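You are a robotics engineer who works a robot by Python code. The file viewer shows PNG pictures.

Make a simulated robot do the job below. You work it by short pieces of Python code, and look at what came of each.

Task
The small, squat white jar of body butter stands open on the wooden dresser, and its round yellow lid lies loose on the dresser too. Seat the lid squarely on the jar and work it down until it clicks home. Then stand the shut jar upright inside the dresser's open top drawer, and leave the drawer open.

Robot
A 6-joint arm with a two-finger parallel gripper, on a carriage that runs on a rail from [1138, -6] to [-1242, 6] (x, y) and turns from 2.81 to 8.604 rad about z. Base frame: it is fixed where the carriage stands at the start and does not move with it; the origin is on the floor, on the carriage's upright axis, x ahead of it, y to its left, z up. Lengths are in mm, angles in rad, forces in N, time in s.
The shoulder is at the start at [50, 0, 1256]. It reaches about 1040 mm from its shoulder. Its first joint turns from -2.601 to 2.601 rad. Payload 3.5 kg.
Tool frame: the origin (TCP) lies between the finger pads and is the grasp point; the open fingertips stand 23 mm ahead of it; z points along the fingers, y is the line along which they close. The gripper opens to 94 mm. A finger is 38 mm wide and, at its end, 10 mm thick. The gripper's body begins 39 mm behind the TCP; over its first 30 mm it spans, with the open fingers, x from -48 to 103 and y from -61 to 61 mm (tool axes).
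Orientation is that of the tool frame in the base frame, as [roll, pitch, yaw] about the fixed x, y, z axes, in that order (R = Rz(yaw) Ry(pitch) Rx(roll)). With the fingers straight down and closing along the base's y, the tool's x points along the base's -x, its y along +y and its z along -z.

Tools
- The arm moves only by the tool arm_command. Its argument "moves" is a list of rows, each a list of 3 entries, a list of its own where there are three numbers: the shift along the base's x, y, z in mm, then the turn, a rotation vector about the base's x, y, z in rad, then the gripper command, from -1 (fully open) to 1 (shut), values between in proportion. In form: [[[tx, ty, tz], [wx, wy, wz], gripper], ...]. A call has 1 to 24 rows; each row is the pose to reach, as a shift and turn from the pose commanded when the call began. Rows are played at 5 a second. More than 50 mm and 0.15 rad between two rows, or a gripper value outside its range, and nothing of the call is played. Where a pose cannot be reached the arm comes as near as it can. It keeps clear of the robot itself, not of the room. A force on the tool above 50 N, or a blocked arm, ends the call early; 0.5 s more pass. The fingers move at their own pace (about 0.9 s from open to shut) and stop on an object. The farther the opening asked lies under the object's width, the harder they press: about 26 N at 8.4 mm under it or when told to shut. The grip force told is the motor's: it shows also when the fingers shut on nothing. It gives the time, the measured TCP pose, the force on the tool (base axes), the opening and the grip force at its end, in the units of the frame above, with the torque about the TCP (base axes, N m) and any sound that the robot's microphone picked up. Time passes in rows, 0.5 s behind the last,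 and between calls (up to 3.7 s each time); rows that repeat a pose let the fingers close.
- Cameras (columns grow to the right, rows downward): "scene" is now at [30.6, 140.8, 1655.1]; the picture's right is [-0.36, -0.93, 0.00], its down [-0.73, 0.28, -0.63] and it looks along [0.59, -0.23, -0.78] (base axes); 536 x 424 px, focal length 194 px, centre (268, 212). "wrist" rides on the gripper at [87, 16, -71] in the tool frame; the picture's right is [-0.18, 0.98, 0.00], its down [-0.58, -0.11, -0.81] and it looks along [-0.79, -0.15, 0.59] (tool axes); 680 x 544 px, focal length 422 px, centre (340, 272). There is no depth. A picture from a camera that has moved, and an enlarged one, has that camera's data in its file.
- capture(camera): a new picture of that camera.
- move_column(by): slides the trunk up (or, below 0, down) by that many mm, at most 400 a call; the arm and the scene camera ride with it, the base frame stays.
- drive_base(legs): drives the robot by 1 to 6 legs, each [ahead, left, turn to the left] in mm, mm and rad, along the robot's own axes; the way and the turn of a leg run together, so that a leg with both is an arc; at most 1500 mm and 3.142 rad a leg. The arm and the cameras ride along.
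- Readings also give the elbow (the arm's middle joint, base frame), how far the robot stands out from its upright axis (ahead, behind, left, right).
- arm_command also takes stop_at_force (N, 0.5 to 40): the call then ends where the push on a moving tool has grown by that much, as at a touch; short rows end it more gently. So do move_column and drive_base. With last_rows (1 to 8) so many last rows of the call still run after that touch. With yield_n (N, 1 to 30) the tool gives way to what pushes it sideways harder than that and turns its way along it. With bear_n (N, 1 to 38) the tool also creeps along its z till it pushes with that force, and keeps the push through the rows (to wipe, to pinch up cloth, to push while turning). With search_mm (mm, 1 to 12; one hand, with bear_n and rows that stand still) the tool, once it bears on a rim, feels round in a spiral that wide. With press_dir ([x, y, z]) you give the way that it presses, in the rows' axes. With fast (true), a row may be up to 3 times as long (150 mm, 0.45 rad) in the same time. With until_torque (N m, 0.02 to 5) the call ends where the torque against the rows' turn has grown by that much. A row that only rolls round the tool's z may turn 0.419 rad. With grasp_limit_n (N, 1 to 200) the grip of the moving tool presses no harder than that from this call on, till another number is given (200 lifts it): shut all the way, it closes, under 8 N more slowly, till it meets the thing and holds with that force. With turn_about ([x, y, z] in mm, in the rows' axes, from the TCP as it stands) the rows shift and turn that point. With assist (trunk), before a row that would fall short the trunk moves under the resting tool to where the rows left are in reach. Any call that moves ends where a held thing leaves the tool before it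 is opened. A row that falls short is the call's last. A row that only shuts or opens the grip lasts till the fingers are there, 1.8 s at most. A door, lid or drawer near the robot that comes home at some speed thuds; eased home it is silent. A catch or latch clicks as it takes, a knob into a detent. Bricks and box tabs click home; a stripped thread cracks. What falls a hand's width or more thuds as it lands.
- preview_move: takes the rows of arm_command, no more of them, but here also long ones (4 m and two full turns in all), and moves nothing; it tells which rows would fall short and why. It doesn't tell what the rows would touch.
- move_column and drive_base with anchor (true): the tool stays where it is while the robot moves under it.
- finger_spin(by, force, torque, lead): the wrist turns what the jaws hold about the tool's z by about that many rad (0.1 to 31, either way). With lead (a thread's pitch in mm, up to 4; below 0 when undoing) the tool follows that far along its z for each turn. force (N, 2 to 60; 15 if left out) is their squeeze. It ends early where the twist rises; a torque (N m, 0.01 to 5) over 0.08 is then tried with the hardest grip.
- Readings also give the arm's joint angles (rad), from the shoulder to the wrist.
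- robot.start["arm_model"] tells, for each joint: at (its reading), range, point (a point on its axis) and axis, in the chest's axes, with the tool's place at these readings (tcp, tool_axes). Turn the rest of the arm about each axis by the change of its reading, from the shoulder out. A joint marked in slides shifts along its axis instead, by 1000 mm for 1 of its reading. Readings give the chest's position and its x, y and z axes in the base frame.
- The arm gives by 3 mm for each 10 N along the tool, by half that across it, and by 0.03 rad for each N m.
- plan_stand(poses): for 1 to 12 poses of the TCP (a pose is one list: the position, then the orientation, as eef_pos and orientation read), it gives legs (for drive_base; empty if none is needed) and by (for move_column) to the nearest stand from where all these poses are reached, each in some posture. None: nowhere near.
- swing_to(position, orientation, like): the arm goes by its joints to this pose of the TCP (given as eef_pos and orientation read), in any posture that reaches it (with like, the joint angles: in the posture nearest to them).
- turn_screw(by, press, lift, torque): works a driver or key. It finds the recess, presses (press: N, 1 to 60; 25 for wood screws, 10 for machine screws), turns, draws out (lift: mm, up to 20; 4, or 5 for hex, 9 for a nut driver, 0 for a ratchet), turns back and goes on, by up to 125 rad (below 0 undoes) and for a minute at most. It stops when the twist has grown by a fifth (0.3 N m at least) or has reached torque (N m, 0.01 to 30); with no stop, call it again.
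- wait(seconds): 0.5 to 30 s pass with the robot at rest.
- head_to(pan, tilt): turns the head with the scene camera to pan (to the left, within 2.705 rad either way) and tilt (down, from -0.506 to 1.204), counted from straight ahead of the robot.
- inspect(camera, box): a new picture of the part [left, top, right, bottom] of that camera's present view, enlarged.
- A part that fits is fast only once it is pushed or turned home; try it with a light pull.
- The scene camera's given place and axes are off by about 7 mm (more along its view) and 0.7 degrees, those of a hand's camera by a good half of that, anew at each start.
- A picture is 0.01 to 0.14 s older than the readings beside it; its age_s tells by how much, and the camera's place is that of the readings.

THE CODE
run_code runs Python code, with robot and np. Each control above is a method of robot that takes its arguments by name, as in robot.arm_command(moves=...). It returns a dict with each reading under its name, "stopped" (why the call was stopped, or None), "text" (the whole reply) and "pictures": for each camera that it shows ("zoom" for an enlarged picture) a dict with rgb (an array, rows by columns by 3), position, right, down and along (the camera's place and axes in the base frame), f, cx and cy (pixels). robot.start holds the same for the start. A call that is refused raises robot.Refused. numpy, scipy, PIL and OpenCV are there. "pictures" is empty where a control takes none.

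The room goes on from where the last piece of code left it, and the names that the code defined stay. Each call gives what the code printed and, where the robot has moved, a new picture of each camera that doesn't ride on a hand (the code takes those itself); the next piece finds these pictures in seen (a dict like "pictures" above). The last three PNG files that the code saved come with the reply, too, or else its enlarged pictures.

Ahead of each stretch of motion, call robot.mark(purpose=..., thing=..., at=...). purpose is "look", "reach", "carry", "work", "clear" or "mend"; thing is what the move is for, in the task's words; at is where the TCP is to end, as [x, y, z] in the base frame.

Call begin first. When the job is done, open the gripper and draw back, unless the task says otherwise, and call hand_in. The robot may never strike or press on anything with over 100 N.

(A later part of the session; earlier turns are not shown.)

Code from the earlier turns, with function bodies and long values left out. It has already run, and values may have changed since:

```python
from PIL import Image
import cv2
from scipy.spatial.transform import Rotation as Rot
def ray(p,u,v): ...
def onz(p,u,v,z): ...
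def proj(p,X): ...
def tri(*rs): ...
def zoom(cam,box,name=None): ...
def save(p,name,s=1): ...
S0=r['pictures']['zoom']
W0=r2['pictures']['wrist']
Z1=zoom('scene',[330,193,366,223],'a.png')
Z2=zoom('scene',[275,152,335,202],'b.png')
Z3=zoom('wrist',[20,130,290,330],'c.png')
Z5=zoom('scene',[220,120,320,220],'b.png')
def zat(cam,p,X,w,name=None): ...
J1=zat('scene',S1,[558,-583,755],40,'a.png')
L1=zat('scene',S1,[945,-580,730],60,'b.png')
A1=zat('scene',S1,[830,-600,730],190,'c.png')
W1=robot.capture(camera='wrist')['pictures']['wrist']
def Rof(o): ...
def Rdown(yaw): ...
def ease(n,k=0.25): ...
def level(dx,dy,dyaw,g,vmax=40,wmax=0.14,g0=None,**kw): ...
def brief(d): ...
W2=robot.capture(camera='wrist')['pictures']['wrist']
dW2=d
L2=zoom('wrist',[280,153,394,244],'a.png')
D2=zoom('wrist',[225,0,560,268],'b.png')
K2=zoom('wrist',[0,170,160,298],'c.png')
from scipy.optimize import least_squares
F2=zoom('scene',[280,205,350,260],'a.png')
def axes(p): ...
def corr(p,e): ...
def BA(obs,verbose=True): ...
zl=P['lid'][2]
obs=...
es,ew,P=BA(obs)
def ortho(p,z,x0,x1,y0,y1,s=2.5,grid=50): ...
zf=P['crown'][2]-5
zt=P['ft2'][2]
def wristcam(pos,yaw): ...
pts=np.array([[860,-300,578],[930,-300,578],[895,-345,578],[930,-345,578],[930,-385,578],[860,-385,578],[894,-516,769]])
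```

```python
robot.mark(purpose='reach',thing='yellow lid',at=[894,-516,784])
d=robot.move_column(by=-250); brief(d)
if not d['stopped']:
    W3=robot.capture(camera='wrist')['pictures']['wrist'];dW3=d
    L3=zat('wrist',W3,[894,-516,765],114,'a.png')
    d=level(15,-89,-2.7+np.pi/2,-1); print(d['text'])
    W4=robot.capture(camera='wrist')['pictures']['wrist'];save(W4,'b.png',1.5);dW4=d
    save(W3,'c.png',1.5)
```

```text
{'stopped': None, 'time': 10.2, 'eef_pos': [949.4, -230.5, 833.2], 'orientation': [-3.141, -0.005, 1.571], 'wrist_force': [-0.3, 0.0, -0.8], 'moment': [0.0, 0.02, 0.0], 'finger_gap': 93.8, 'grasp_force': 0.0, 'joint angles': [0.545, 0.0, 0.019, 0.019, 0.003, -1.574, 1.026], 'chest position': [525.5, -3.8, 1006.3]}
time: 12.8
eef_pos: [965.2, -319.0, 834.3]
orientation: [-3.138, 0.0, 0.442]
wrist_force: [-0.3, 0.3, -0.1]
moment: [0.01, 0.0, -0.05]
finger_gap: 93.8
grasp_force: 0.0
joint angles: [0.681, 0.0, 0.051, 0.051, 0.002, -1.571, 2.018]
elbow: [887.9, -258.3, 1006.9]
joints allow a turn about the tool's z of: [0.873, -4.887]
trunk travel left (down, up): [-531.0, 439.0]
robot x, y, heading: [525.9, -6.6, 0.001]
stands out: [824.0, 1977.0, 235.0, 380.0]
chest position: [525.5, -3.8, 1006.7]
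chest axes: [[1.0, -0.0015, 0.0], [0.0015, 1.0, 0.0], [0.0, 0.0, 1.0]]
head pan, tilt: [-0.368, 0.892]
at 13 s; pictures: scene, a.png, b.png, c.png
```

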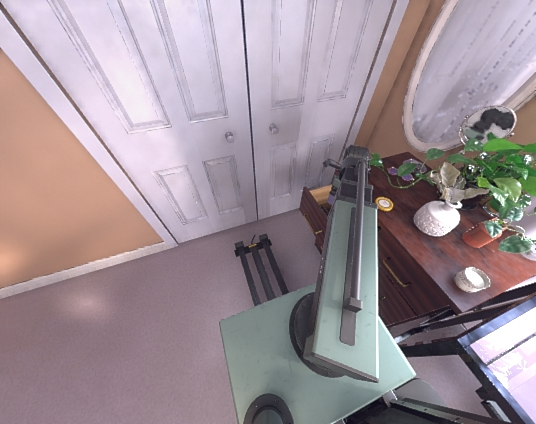

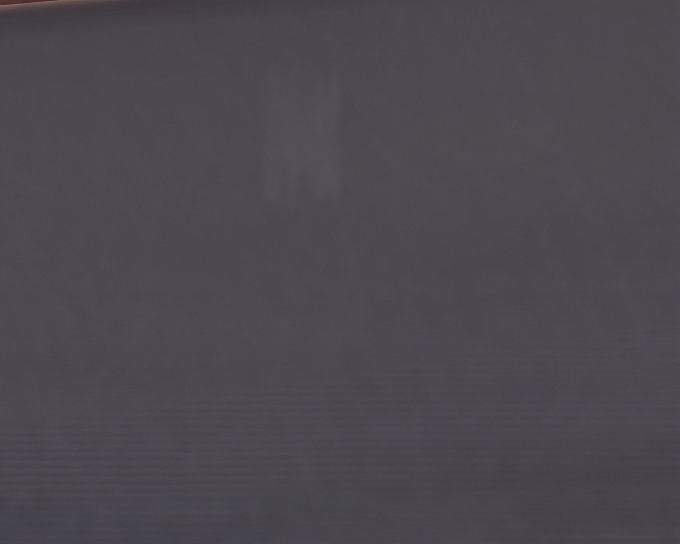

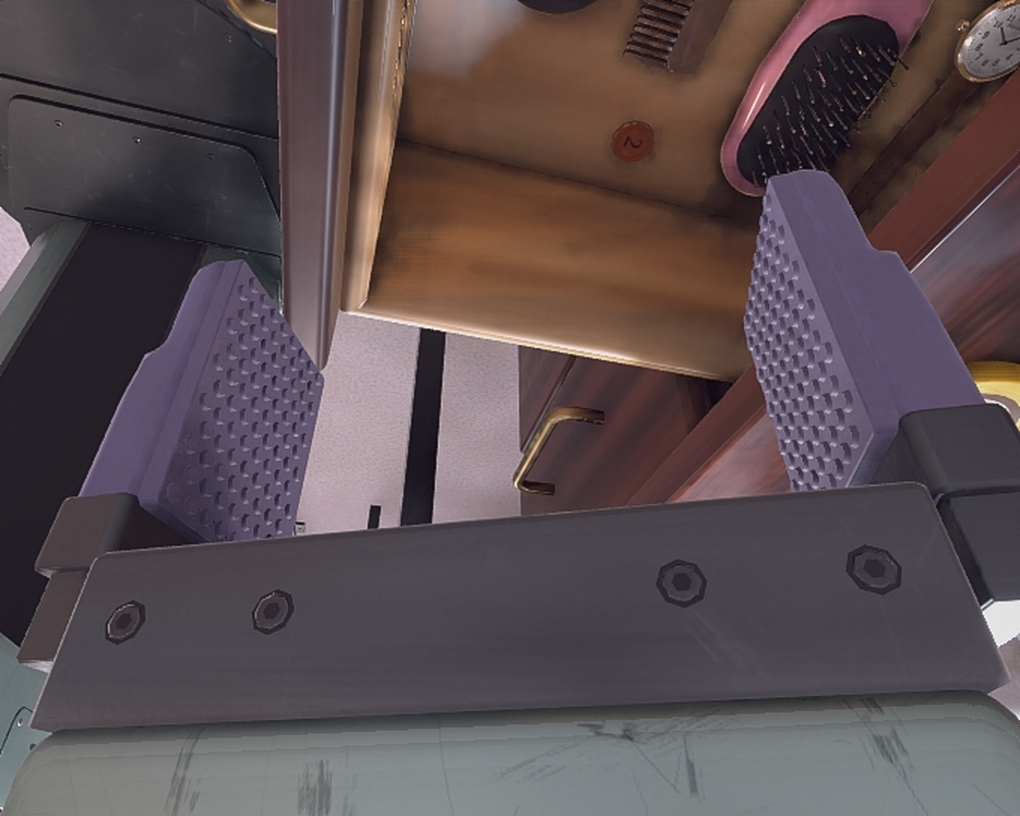

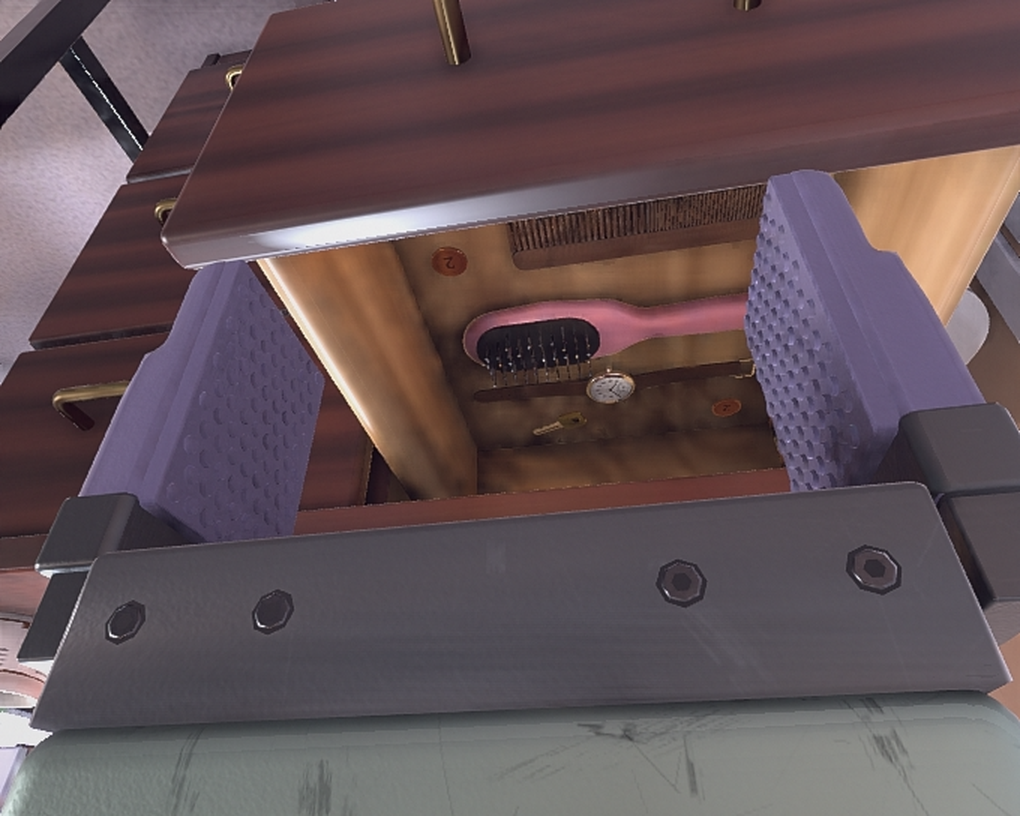

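```python
D4=zoom('wrist',[170,0,510,272])
S3=seen['scene']
J3=zat('scene',S3,[527,-536,795],50)
obs+=[('coin','w',D2,171,103),('coin','w',W3,449.5/1.5,262/1.5),('coin','w',W4,633/1.5,141/1.5),('crown','w',W3,610/1.5,367/1.5),('crown','w',W4,962/1.5,26/1.5)]
es,ew,P=BA(obs)
zf=P['coin'][2]-2
Image.fromarray(ortho(corr(D4,ew),zf,800,1000,-480,-240,s=4,grid=20)).save('a.png')
print('inner floor corner',onz(corr(W4,ew),396/1.5,140/1.5,zf))
for z in (700,710,720): print('inner top corner',onz(corr(W4,ew),366/1.5,304/1.5,z))
tgt=P['lid'];p=np.array(d['eef_pos'])
d=level(tgt[0]-p[0],tgt[1]-p[1],0,-1); brief(d)
W5=robot.capture(camera='wrist')['pictures']['wrist'];save(W5,'b.png',1.5);dW5=d
L5=zat('wrist',W5,tgt,260,'c.png')
```

```text
cost 4.526201608764379 scene [-2.439 -0.427 12.9   -0.014 -0.008 -0.009] wrist [-0.434  0.754 -1.581 -0.003  0.005  0.004] [2.12  3.599 3.779 0.005 0.004 0.003]
c1 [ 473.627 -442.746  758.263] [2.791 2.19  5.318]
c2 [1162.188 -448.634  756.575] [4.681 5.424 8.576]
coin [ 875.437 -415.798  575.013] [1.543 2.258 5.655]
crown [ 973.82  -544.017  578.14 ] [1.929 2.73  5.668]
db [1530.59  -128.935    8.549] [ 7.715  4.335 14.991]
ft2 [1136.69  -262.232  729.867] [6.482 3.517 8.32 ]
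jar [ 533.823 -530.289  808.899] [3.873 5.556 8.175]
k1 [1483.253   -3.442  842.954] [36.46   2.336 23.316]
k2 [1491.554 -250.141  836.402] [26.298 11.857 17.311]
lid [ 894.508 -515.877  767.861] [1.927 2.312 5.218]
inner floor corner [ 841.655 -286.518  573.013]
inner top corner [ 838.348 -286.273  700.   ]
inner top corner [ 848.648 -286.757  710.   ]
inner top corner [ 858.949 -287.242  720.   ]
{'stopped': None, 'time': 14.5, 'eef_pos': [896.1, -515.1, 834.0], 'orientation': [-3.138, -0.002, 0.444], 'wrist_force': [0.8, -0.2, 0.1], 'moment': [-0.03, 0.02, 0.05], 'finger_gap': 93.8, 'grasp_force': 0.0, 'joint angles': [1.012, 0.0, 0.103, 0.103, 0.003, -1.573, 1.684], 'chest position': [525.4, -3.8, 1006.7]}
at 14 s; pictures: scene, a.png, b.png, c.png
```

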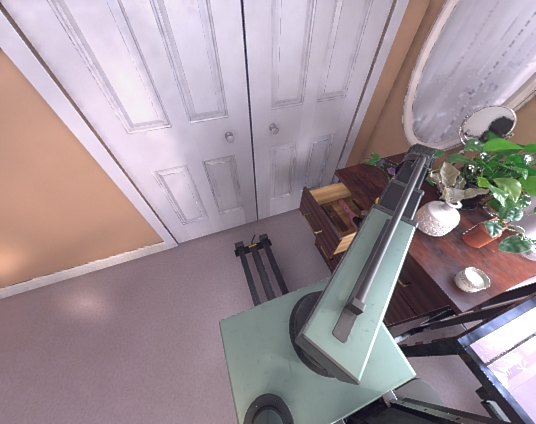

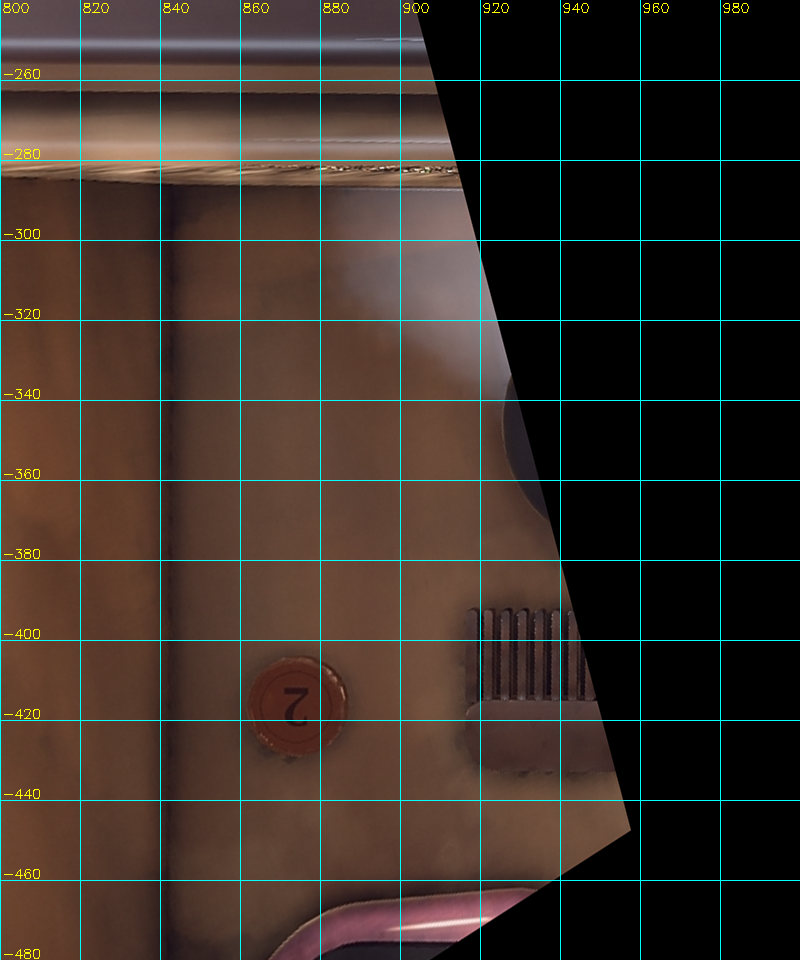

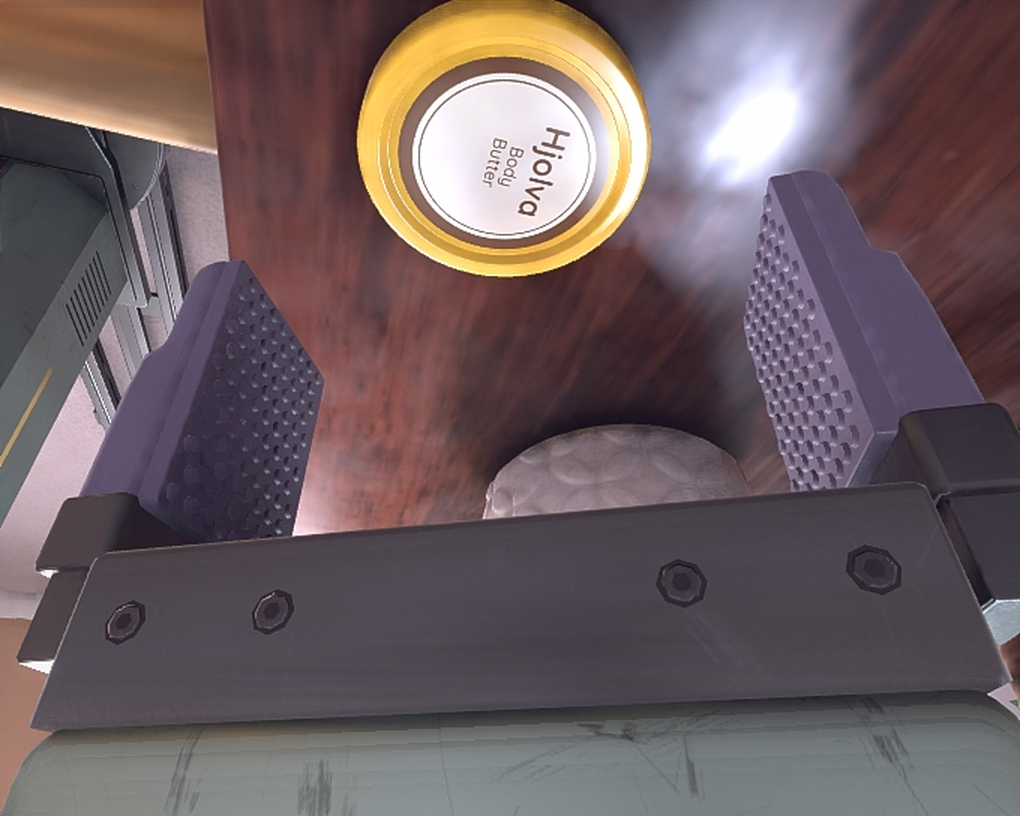

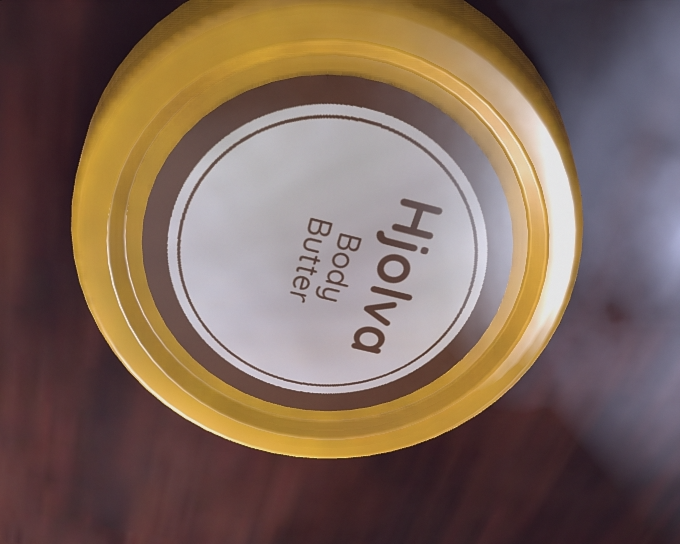

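```python
from scipy.ndimage import map_coordinates, gaussian_filter, gaussian_filter1d
def ringpts(p,guess,mode='dark',w=8,n=120,chan=None,sig=1.0):
    g=p['rgb'].astype(float); g=g.mean(2) if chan is None else g@np.array(chan,float); g=gaussian_filter(g,sig)
    (cx,cy),(a,b),an=cv2.fitEllipse(np.array(guess,np.float32)); an=np.radians(an);out=[]
    Rm=np.array([[np.cos(an),-np.sin(an)],[np.sin(an),np.cos(an)]])
    for t in np.linspace(0,2*np.pi,n,endpoint=False):
        q=np.array([cx,cy])+Rm@[a/2*np.cos(t),b/2*np.sin(t)]; nn=Rm@[np.cos(t)/a,np.sin(t)/b]; nn/=np.linalg.norm(nn)
        s=np.arange(-w,w,0.1); xy=q+s[:,None]*nn
        if xy.min()<1 or xy[:,0].max()>g.shape[1]-2 or xy[:,1].max()>g.shape[0]-2: continue
        v=map_coordinates(g,[xy[:,1],xy[:,0]],order=3,prefilter=False)
        sc={'dark':-v,'fall':-np.gradient(v),'rise':np.gradient(v)}[mode]
        out.append(xy[np.argmax(sc)])
    return np.array(out)
def circ_on(p,pts,z):
    Q=np.array([onz(p,u,v,z)[:2] for u,v in pts])
    s=least_squares(lambda x:np.linalg.norm(Q-x[:2],axis=1)-x[2],np.r_[Q.mean(0),25],loss='soft_l1',f_scale=0.1)
    return s.x,np.median(np.abs(s.fun))
r5=ringpts(L5,[(180,250),(325,117),(476,250),(330,385),(222,156),(432,348),(222,343)],w=6)
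r2_=ringpts(L2,[(244,290),(341,218),(440,288),(342,359),(272,238),(411,338)],w=4)
for z in (760,765,770,775):
    print(z,circ_on(corr(L5,ew),r5,z),circ_on(corr(L2,ew),r2_,z),'raw',circ_on(L5,r5,z))
im=L5['rgb'].copy()
for u,v in r5: cv2.circle(im,(int(round(u)),int(round(v))),1,(255,0,0),-1)
Image.fromarray(im).save('a.png')
FL=zoom('wrist',[40,160,290,360],'b.png');FR=zoom('wrist',[420,100,680,340],'c.png')
```

```text
760 (array([ 889.434, -515.687,   21.66 ]), np.float64(0.010176853514066053)) (array([ 893.149, -522.425,   20.967]), np.float64(0.016315442381714007)) raw (array([ 890.031, -514.935,   21.37 ]), np.float64(0.04003987936068576))
765 (array([ 892.558, -514.891,   20.916]), np.float64(0.009826300449281788)) (array([ 894.069, -517.656,   20.703]), np.float64(0.0161085189498138)) raw (array([ 893.143, -514.178,   20.629]), np.float64(0.03864493601268393))
770 (array([ 895.681, -514.094,   20.173]), np.float64(0.009475889767362133)) (array([ 894.989, -512.887,   20.439]), np.float64(0.015901642025296425)) raw (array([ 896.256, -513.421,   19.888]), np.float64(0.037245202771586605))
775 (array([ 898.805, -513.298,   19.43 ]), np.float64(0.00912561814679691)) (array([ 895.909, -508.118,   20.175]), np.float64(0.015694813118081186)) raw (array([ 899.369, -512.663,   19.147]), np.float64(0.0358375269608775))
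at 14 s; pictures: a.png, b.png, c.png
```

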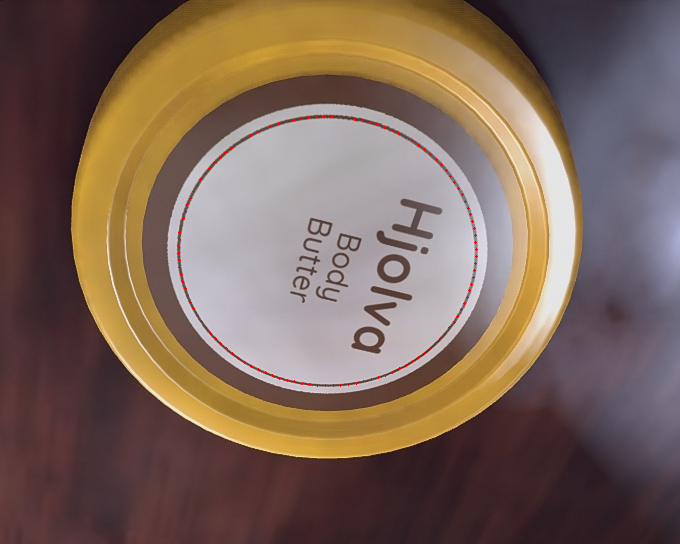

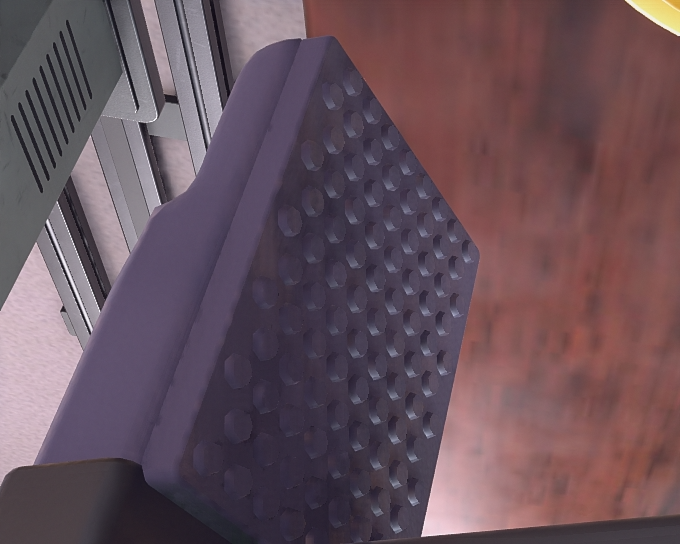

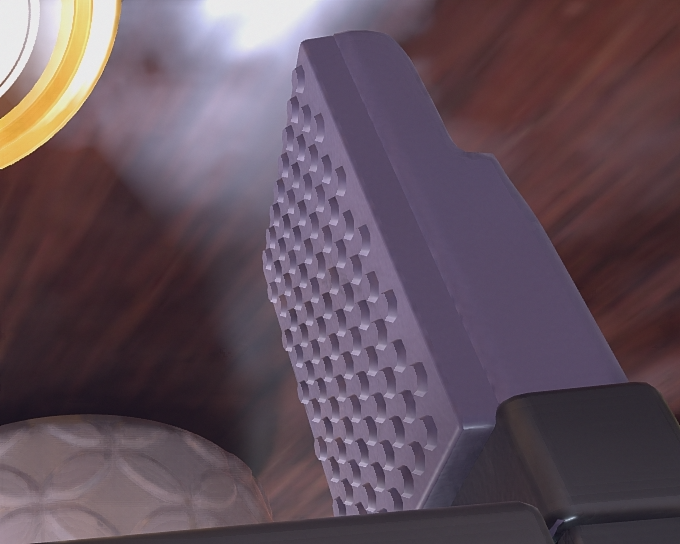

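```python
def totool(p,d):
    R=Rof(d['orientation']).as_matrix(); q=dict(p); q['position']=R.T@(np.array(p['position'])-d['eef_pos'])
    for k in('right','down','along'): q[k]=R.T@np.array(p[k])
    return q
def onax(p,u,v,ax,val):
    o,dd=ray(p,u,v); return o+dd*(val-o[ax])/dd[ax]
print(totool(W5,dW5)['position'])
for e in (np.zeros(6),ew):
    print([onax(totool(corr(FL,e),dW5),u,v,1,-47.5) for u,v in[(335,37),(481,256)]],[onax(totool(corr(FR,e),dW5),u,v,1,47.5) for u,v in[(301,42),(264,262),(460,428)]])
def oncyl(p,u,v,c,R,far=False):
    o,dd=ray(p,u,v);a=dd[:2]@dd[:2];b=2*dd[:2]@(o[:2]-c[:2]);cc=(o[:2]-c[:2])@(o[:2]-c[:2])-R*R
    t=(-b+(1 if far else -1)*np.sqrt(b*b-4*a*cc))/(2*a);return o+t*dd
def sil(p,u,v,c):
    o,dd=ray(p,u,v);t=(np.array(c[:2])-o[:2])@dd[:2]/(dd[:2]@dd[:2]);X=o+t*dd;return np.linalg.norm(X[:2]-c[:2]),X[2]
c2=circ_on(corr(L2,ew),r2_,767.6)[0];c5=circ_on(corr(L5,ew),r5,767.6)[0];print(c2,c5)
print(sil(corr(L2,ew),177,275,c2),sil(corr(L2,ew),507,275,c2),sil(corr(L5,ew),72,200,c5),sil(corr(L5,ew),582,200,c5),sil(corr(L5,ew),85,140,c5),sil(corr(L5,ew),568,140,c5))
print(oncyl(corr(L2,ew),342,139.5,c2,35.2),oncyl(corr(L2,ew),342,406,c2,34,True))
```

```text
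[ 85.175  15.835 -70.087]
[array([ 16.344, -47.5  ,  22.624]), array([-20.162, -47.5  ,  22.43 ])] [array([14.74 , 47.5  , 25.017]), array([-21.795,  47.5  ,  25.639]), array([ 14.721,  47.5  , -27.225])]
[array([ 16.437, -47.5  ,  21.624]), array([-20.329, -47.5  ,  21.348])] [array([16.026, 47.5  , 22.04 ]), array([-19.976,  47.5  ,  22.371]), array([ 15.585,  47.5  , -29.285])]
[ 894.548 -515.176   20.566] [ 894.182 -514.476   20.53 ]
(np.float64(34.86829268743944), np.float64(766.5050387035254)) (np.float64(35.32594932538911), np.float64(766.4142292521728)) (np.float64(34.61540936810261), np.float64(774.9245621686927)) (np.float64(34.799042569539175), np.float64(774.1328167755321)) (np.float64(34.89268480894232), np.float64(760.7472905137635)) (np.float64(34.89110638226046), np.float64(759.5609694060151))
[ 901.397 -480.649  760.599] [ 888.343 -548.605  769.234]
at 14 s; pictures: none, as the robot has not moved
```

```python
robot.mark(purpose='reach',thing='yellow lid',at=[895,-515,783])
d=robot.move_column(by=-50,stop_at_force=5); print(d['text'])
c=robot.capture(camera='wrist');W6=c['pictures']['wrist'];save(W6,'a.png',1.5);dW6=d
print(c['text'],W6['position'])
L6=zat('wrist',W6,[894.3,-514.5,766],340,'b.png')
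```

```text
time: 18.1
eef_pos: [895.5, -515.5, 782.8]
orientation: [-3.14, 0.0, 0.442]
wrist_force: [0.3, -0.4, -0.2]
moment: [0.03, 0.01, 0.01]
finger_gap: 93.8
grasp_force: 0.0
joint angles: [1.011, 0.0, 0.103, 0.103, 0.002, -1.571, 1.686]
elbow: [844.5, -433.9, 953.4]
trunk travel left (down, up): [-481.0, 489.0]
robot x, y, heading: [525.9, -6.6, 0.001]
stands out: [824.0, 1977.0, 235.0, 576.0]
chest position: [524.5, -3.8, 955.8]
chest axes: [[1.0, -0.0015, 0.0], [0.0015, 1.0, 0.0], [0.0, 0.0, 1.0]]
head pan, tilt: [-0.368, 0.892]
taken [ 979.7 -493.2  854.9]
at 18 s; pictures: scene, a.png, b.png
```

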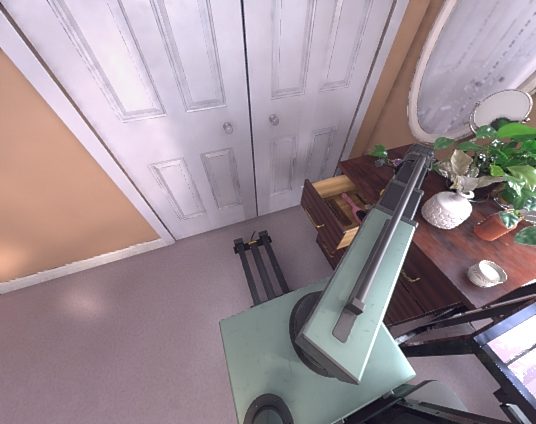

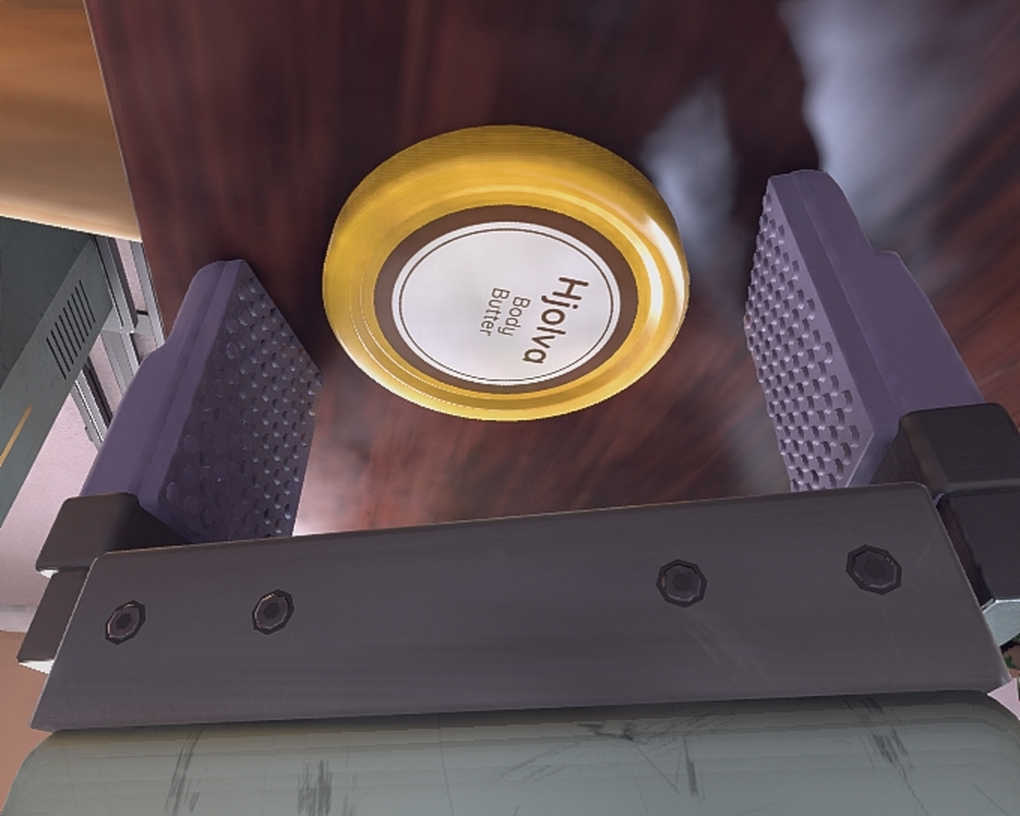

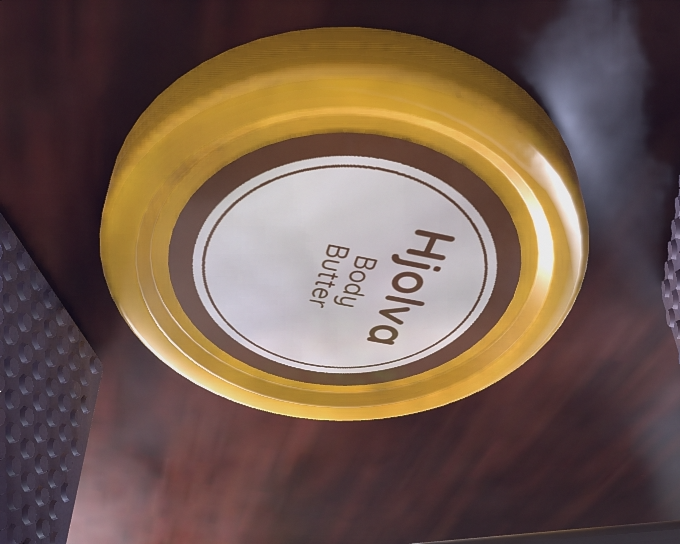

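```python
r6=ringpts(L6,[(203,262),(345,166),(487,262),(345,368),(244,196),(445,338),(244,338)],w=6)
# fixed camera model in tool frame (nominal place, fitted axes)
Mt=np.mean([Rof(dd['orientation']).as_matrix().T@axes(p) for p,dd in[(W2,dW2),(W3,dW3),(W4,dW4),(W5,dW5),(W6,dW6),(W0,robot.start)]],0)
def tcam(p):
    q=dict(p);q['position']=np.array([87,16,-71.]);q['right'],q['down'],q['along']=Mt.T;return corr(q,ew)
for z in (12,14,16,18): print(z,circ_on(tcam(L6),r6,z),circ_on(tcam(L5),r5,z+50))
def circ3(p,pts,r,x0):
    rays=np.array([ray(p,u,v)[1] for u,v in pts]);o=np.array(p['position'])
    def f(x):
        n=np.array([x[3],x[4],1.]);t=((x[:3]-o)@n)/(rays@n);return np.linalg.norm(o+rays*t[:,None]-x[:3],axis=1)-r
    s=least_squares(f,np.r_[x0,0,0],loss='soft_l1',f_scale=0.05);return s.x,np.median(np.abs(s.fun))
x6=circ3(tcam(L6),r6,20.55,[0,0,15]);print(x6,circ3(tcam(L5),r5,20.55,[0,0,65]))
print('lid bottom',oncyl(tcam(L6),345,27,x6[0],34.9),sil(tcam(L6),100,230,x6[0]),sil(tcam(L6),589,230,x6[0]),sil(tcam(L6),104,195,x6[0]))
print([onax(tcam(FL),u,v,1,-47.5) for u,v in[(335,37),(481,256)]],[onax(tcam(FR),u,v,1,47.5) for u,v in[(301,42),(264,262)]])
```

```text
12 (array([ 3.134, -0.22 , 19.866]), np.float64(0.060484049802552065)) (array([ 2.241, -0.657, 20.041]), np.float64(0.013915923171543554))
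14 (array([ 1.132, -0.597, 20.335]), np.float64(0.060205140454817396)) (array([ 0.968, -0.901, 20.339]), np.float64(0.014122638537720889))
16 (array([-0.871, -0.974, 20.803]), np.float64(0.05992627926919347)) (array([-0.305, -1.144, 20.637]), np.float64(0.014329347687722205))
18 (array([-2.873, -1.35 , 21.271]), np.float64(0.059893639725478565)) (array([-1.579, -1.388, 20.935]), np.float64(0.01453605246211609))
(array([-0.376, -0.853, 15.045, -0.042,  0.   ]), np.float64(0.11090107723569353)) (array([ 0.051, -1.084, 65.445, -0.001,  0.003]), np.float64(0.0051133188966581145))
lid bottom [33.893  5.752 23.185] (np.float64(34.866708175901444), np.float64(11.59043021513564)) (np.float64(34.905976138822986), np.float64(11.241024965528908)) (np.float64(35.43365143105529), np.float64(18.01047054147331))
[array([ 18.098, -47.5  ,  20.758]), array([-18.684, -47.5  ,  20.408])] [array([17.939, 47.5  , 20.785]), array([-18.031,  47.5  ,  21.143])]
at 18 s; pictures: none, as the robot has not moved
```

```python
d=robot.arm_command(moves=[[[0,0,0],[0,0,0],1]]); brief(d)
L7=zoom('wrist',[166,70,506,342],'a.png')
if 60<d['finger_gap']<74:
    robot.mark(purpose='carry',thing='yellow lid',at=[534,-530,826])
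    d=robot.move_column(by=100); brief(d)
    L8=zoom('wrist',[166,70,506,342],'b.png');dL8=d
    W8=robot.capture(camera='wrist')['pictures']['wrist'];save(W8,'c.png')
```

```text
{'stopped': None, 'time': 19.4, 'eef_pos': [895.4, -515.5, 782.9], 'orientation': [-3.14, 0.0, 0.442], 'wrist_force': [-0.3, 1.4, 0.2], 'moment': [-0.01, -0.01, -0.01], 'finger_gap': 70.9, 'grasp_force': 26.0, 'joint angles': [1.011, 0.0, 0.103, 0.103, 0.002, -1.571, 1.686], 'chest position': [524.5, -3.8, 955.8]}
{'stopped': None, 'time': 21.1, 'eef_pos': [895.1, -514.8, 884.5], 'orientation': [-3.14, 0.001, 0.442], 'wrist_force': [0.5, 0.2, 0.5], 'moment': [-0.03, 0.01, -0.03], 'finger_gap': 70.9, 'grasp_force': 25.9, 'joint angles': [1.011, 0.0, 0.103, 0.103, 0.0, -1.571, 1.686], 'chest position': [525.4, -2.1, 1056.2]}
at 21 s; pictures: scene, a.png, b.png, c.png
```

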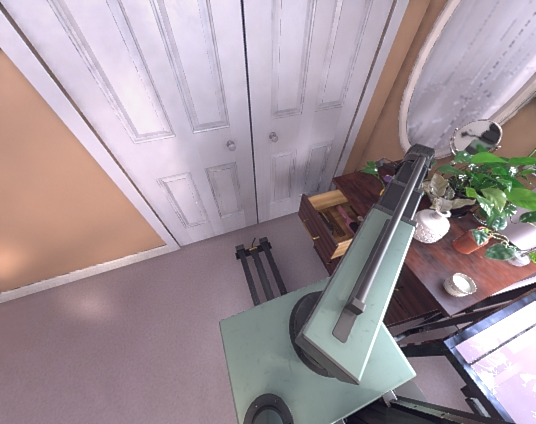

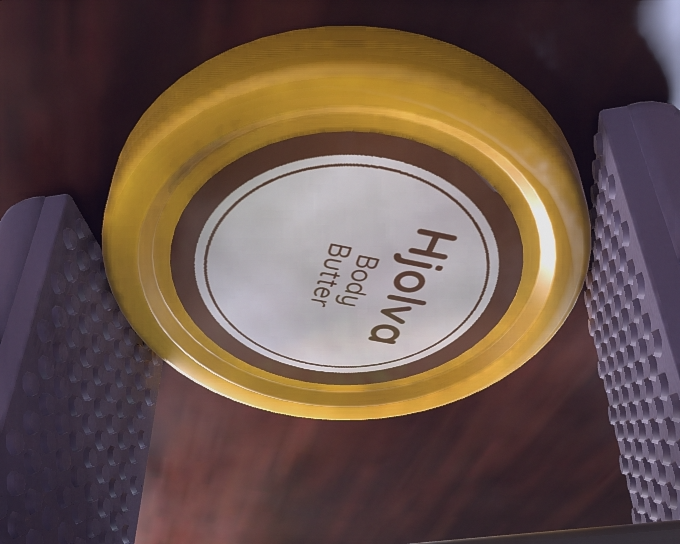

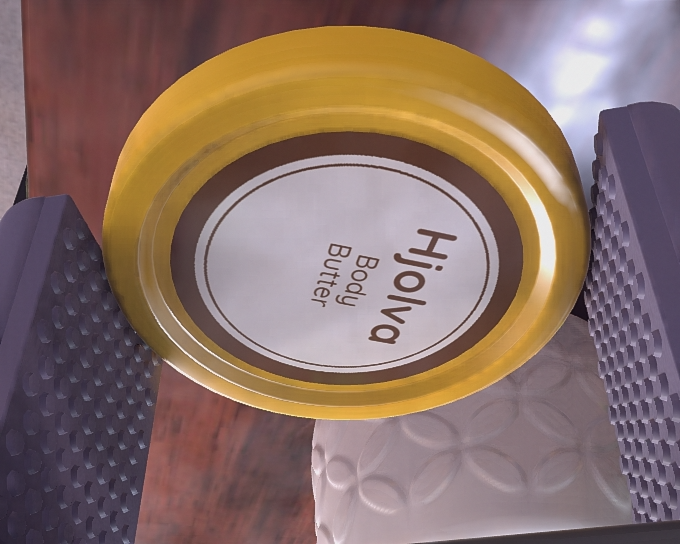

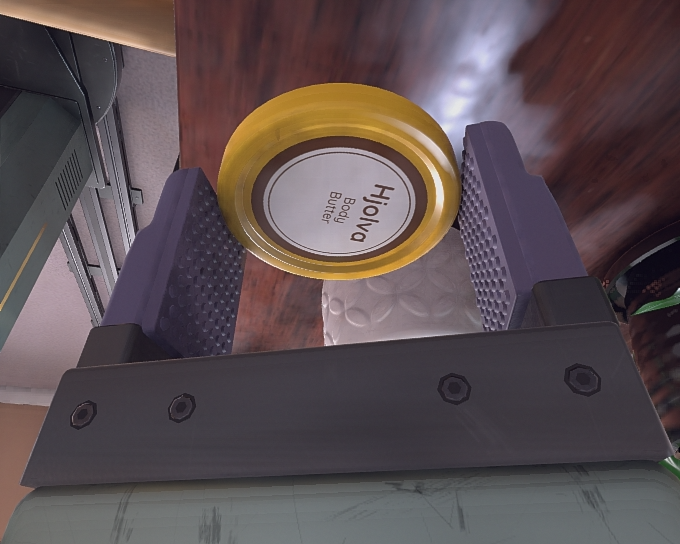

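```python
S4=seen['scene']
J4=zoom('scene',[434,265,486,306],'c.png')
def curve(P0,ctrl,dyaw,g,vmax=36,**kw):
    C=np.array([P0]+ctrl,float); t=np.linspace(0,1,400)[:,None]
    from math import comb
    m=len(C)-1; B=sum(comb(m,i)*t**i*(1-t)**(m-i)*C[i] for i in range(m+1))
    L=np.r_[0,np.cumsum(np.linalg.norm(np.diff(B,axis=0),axis=1))]
    n=2
    while np.diff(np.r_[0,ease(n)]).max()*max(L[-1]/vmax,abs(dyaw)/0.14)>1: n+=1
    s=ease(n); XY=np.stack([np.interp(s*L[-1],L,B[:,k]) for k in(0,1)],1)
    return XY,[[[float(q[0]-P0[0]),float(q[1]-P0[1]),0.],[0.,0.,float(dyaw*a)],g] for q,a in zip(XY,s)]
XY,rows=curve([895,-515],[[830,-395],[640,-395],[534,-530]],-0.442,1)
print(XY.round().tolist(),np.linalg.norm(XY-[745,-606],axis=1).min(),np.linalg.norm(XY-[575,-3],axis=1).min())
pv=robot.preview_move(moves=rows)['text'];print(pv)
if 'every row' in pv:
    d=robot.arm_command(moves=rows);brief(d)
    W9=robot.capture(camera='wrist')['pictures']['wrist'];save(W9,'a.png',1.5);dW9=d
    K9=zoom('wrist',[206,0,466,208],'b.png');print(W9['position'])
```

```text
[[893.0, -511.0], [886.0, -500.0], [872.0, -483.0], [849.0, -462.0], [818.0, -444.0], [785.0, -432.0], [750.0, -427.0], [714.0, -428.0], [679.0, -434.0], [646.0, -445.0], [614.0, -460.0], [584.0, -480.0], [561.0, -500.0], [545.0, -516.0], [537.0, -527.0], [534.0, -530.0]] 175.65816700328716 443.3177518184848
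every row is in reach
{'stopped': None, 'time': 22.5, 'eef_pos': [831.0, -449.7, 884.4], 'orientation': [-3.139, 0.004, 0.348], 'wrist_force': [-0.2, 0.3, -0.3], 'moment': [0.02, 0.03, -0.01], 'finger_gap': 70.9, 'grasp_force': 26.0, 'joint angles': [1.049, 0.0, 0.058, 0.058, -0.003, -1.573, 1.745], 'chest position': [525.4, -2.1, 1056.2]}
[ 918.7 -435.8  954.7]
at 22 s; pictures: scene, c.png, a.png, b.png
```

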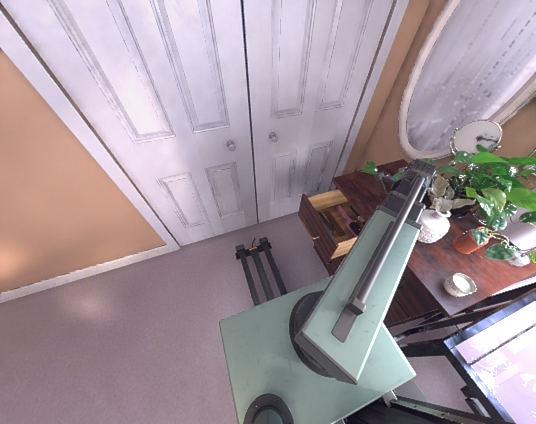

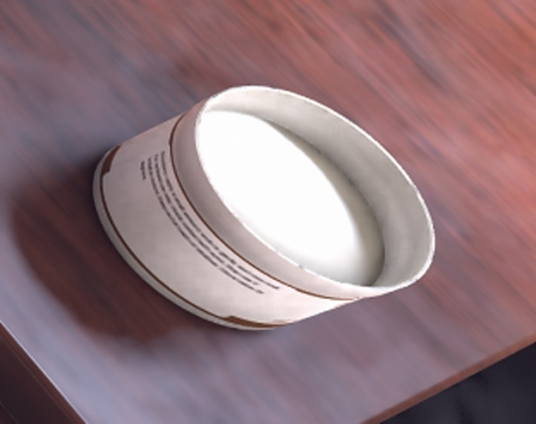

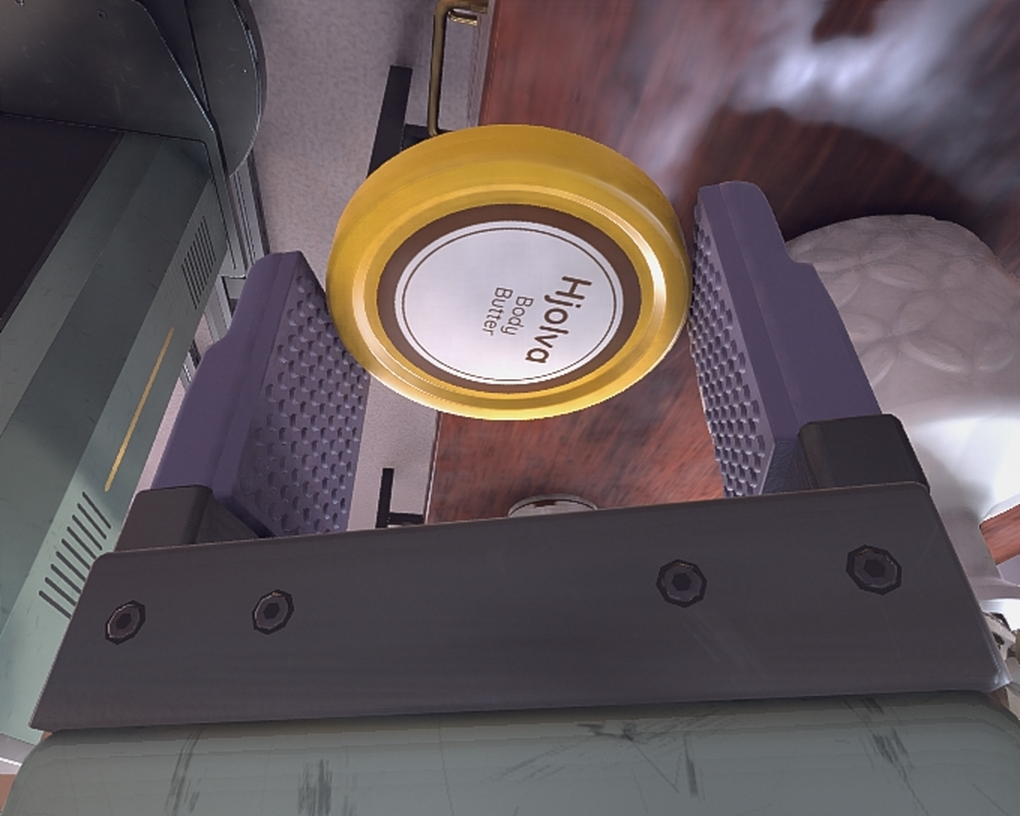

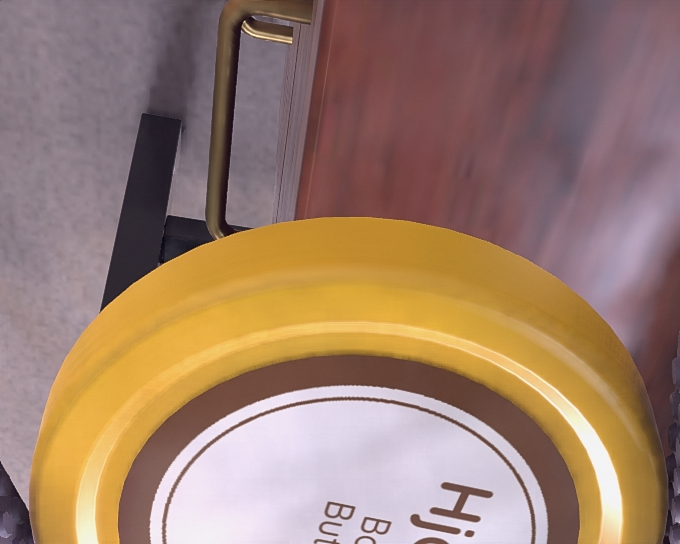

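```python
print(d['text']); print([k for k in d])
```

```text
time: 22.5
eef_pos: [831.0, -449.7, 884.4]
orientation: [-3.139, 0.004, 0.348]
wrist_force: [-0.2, 0.3, -0.3]
moment: [0.02, 0.03, -0.01]
finger_gap: 70.9
grasp_force: 26.0
joint angles: [1.049, 0.0, 0.058, 0.058, -0.003, -1.573, 1.745]
elbow: [781.1, -361.2, 1054.6]
out of reach, approached as far as the arm can: row 5 (row 5: the arm can't take that pose from this posture; short by 12.0 mm and 0.017 rad)
joints allow a turn about the tool's z of: [1.222, -4.712]
trunk travel left (down, up): [-581.0, 389.0]
robot x, y, heading: [525.9, -6.6, 0.001]
stands out: [824.0, 1977.0, 235.0, 501.0]
chest position: [525.4, -2.1, 1056.2]
chest axes: [[1.0, -0.0014, 0.0], [0.0014, 1.0, 0.0], [0.0, 0.0, 1.0]]
head pan, tilt: [-0.368, 0.892]
['stopped', 'text', 'time', 'eef_pos', 'orientation', 'wrist_force', 'moment', 'finger_gap', 'grasp_force', 'joint angles', 'elbow', 'out of reach, approached as far as the arm can', "joints allow a turn about the tool's z of", 'trunk travel left (down, up)', 'robot x, y, heading', 'stands out', 'chest position', 'chest axes', 'head pan, tilt', 'pictures']
at 22 s; pictures: none, as the robot has not moved
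```

```python
def brief(d):
    print({k:d.get(k) for k in ('stopped','time','eef_pos','orientation','wrist_force','moment','finger_gap','grasp_force','joint angles')})
    for l in d['text'].split('\n'):
        if not l.startswith(('time','eef_pos','orientation','wrist_force:','moment:','finger_gap','grasp_force','joint','elbow','trunk travel','robot x','stands out','chest','head pan')): print('  >>',l)
XY,rows=curve([831,-450],[[760,-410],[620,-420],[534,-530]],-0.348,1,vmax=28)
print(XY.round().tolist(),np.linalg.norm(XY-[745,-606],axis=1).min(),np.linalg.norm(XY-[575,-3],axis=1).min())
pv=robot.preview_move(moves=rows)['text'];print(pv)
for dz in (-3,-2,-1,1,2,3): print(dz,robot.preview_move(moves=[[[-10,5,dz],[0,0,0],1]])['text'])
if 'every row' in pv:
    robot.mark(purpose='carry',thing='yellow lid',at=[534,-530,826])
    d=robot.arm_command(moves=rows);brief(d)
    W9=robot.capture(camera='wrist')['pictures']['wrist'];save(W9,'a.png',1.5);dW9=d
    K9=zoom('wrist',[206,0,466,208],'b.png');print(W9['position'])
```

```text
[[828.0, -448.0], [819.0, -444.0], [802.0, -438.0], [779.0, -432.0], [751.0, -429.0], [724.0, -429.0], [696.0, -432.0], [669.0, -438.0], [643.0, -447.0], [618.0, -459.0], [594.0, -473.0], [572.0, -490.0], [555.0, -507.0], [543.0, -519.0], [536.0, -527.0], [534.0, -530.0]] 177.28218966082233 445.4624448726663
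would fall short: row 5, 6, 7, 8, 9, 10, 11 (row 5: the arm can't take that pose from this posture; short by 18.0 mm and 0.017 rad; no clear posture reaches the last pose from here; with assist the robot looks for a place from which the rows are in reach)
-3 would fall short: row 1 (row 1: the arm can't take that pose from this posture; short by 8.0 mm and 0.0 rad; no clear posture reaches the last pose from here; with assist the robot looks for a place from which the rows are in reach)
-2 every row is in reach
-1 every row is in reach
1 every row is in reach
2 every row is in reach
3 would fall short: row 1 (row 1: the arm can't take that pose from this posture; short by 6.0 mm and 0.0 rad; another posture of the arm reaches the last pose; with assist the robot looks for a place from which the rows are in reach)
at 22 s; pictures: scene
```

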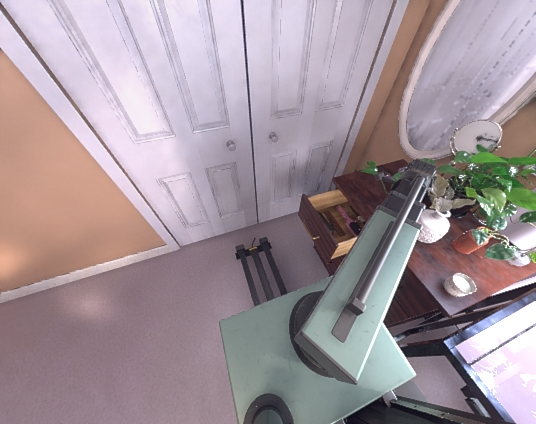

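```python
for i in range(3): print(robot.preview_move(moves=rows)['text'][:140])
for dz in (-1.5,-1,-0.5,0.5,1,1.5):
    rr=[[[a[0][0],a[0][1],dz],a[1],1] for a in rows];print(dz,robot.preview_move(moves=rr)['text'][:140])
rr=[[a[0],[0,0,0],1] for a in rows];print('no yaw',robot.preview_move(moves=rr)['text'][:140])
u=np.array([575-831,-3+450.]);u/=np.linalg.norm(u)
print('radial',robot.preview_move(moves=[[[u[0]*k*6,u[1]*k*6,0],[0,0,0],1] for k in range(1,20)])['text'][:200])
```

```text
would fall short: row 5, 6, 7, 8, 9, 10, 11 (row 5: the arm can't take that pose from this posture; short by 18.0 mm and 0.017 rad; no clear
would fall short: row 5, 6, 7, 8, 9, 10, 11 (row 5: the arm can't take that pose from this posture; short by 18.0 mm and 0.017 rad; no clear
would fall short: row 5, 6, 7, 8, 9, 10, 11 (row 5: the arm can't take that pose from this posture; short by 18.0 mm and 0.017 rad; no clear
-1.5 would fall short: row 3, 4, 5, 6, 7, 8, 9, 10, 11, 12, 13 (row 3: the arm can't take that pose from this posture; short by 18.0 mm and 0.017
-1 would fall short: row 3, 4, 5, 6, 7, 8, 9, 10, 11, 12 (row 3: the arm can't take that pose from this posture; short by 9.0 mm and 0.017 rad;
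-0.5 would fall short: row 4, 5, 6, 7, 8, 9, 10, 11, 12 (row 4: the arm can't take that pose from this posture; short by 12.0 mm and 0.017 rad; n
0.5 would fall short: row 5, 6, 7, 9 (row 5: the arm can't take that pose from this posture; short by 9.0 mm and 0.017 rad; no clear posture rea
1 every row is in reach
1.5 every row is in reach
no yaw would fall short: row 5, 6, 7, 8, 9, 10, 11 (row 5: the arm can't take that pose from this posture; short by 18.0 mm and 0.0 rad; no clear p
radial would fall short: row 5, 6, 7, 8, 9, 10, 11, 19 (row 5: the arm can't take that pose from this posture; short by 6.0 mm and 0.0 rad; no clear posture reaches the last pose from here; with assist the r
at 22 s; pictures: scene
```

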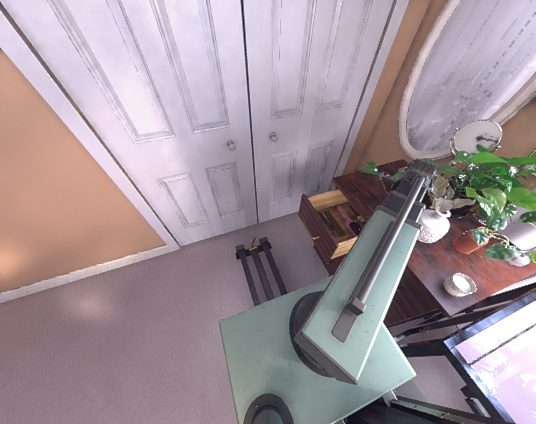

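```python
def fitz(rows):
    ok=[]
    for dz in np.arange(-5,5.1,1.0):
        rr=[[[a[0][0],a[0][1],a[0][2]+float(dz)],a[1],a[2]] for a in rows]
        if 'every row' in robot.preview_move(moves=rr)['text']: ok.append(float(dz))
    print('dz ok',ok)
    if not ok: return None
    dz=float(np.mean(ok)); return [[[a[0][0],a[0][1],a[0][2]+dz],a[1],a[2]] for a in rows]
rr=fitz(rows)
robot.mark(purpose='carry',thing='yellow lid',at=[534,-530,826])
d=robot.arm_command(moves=rr);brief(d)
W9=robot.capture(camera='wrist')['pictures']['wrist'];save(W9,'a.png',1.5);dW9=d
K9=zoom('wrist',[206,0,466,208],'b.png');print(W9['position'])
```

```text
dz ok [1.0, 2.0, 3.0]
{'stopped': None, 'time': 26.0, 'eef_pos': [531.3, -530.4, 885.1], 'orientation': [-3.138, -0.002, -0.005], 'wrist_force': [0.3, 0.3, -0.7], 'moment': [-0.03, 0.0, 0.04], 'finger_gap': 70.9, 'grasp_force': 25.6, 'joint angles': [1.651, 0.0, 0.065, 0.065, 0.002, -1.574, 1.494]}
[ 618.2 -546.6  953.8]
at 26 s; pictures: scene, a.png, b.png
```

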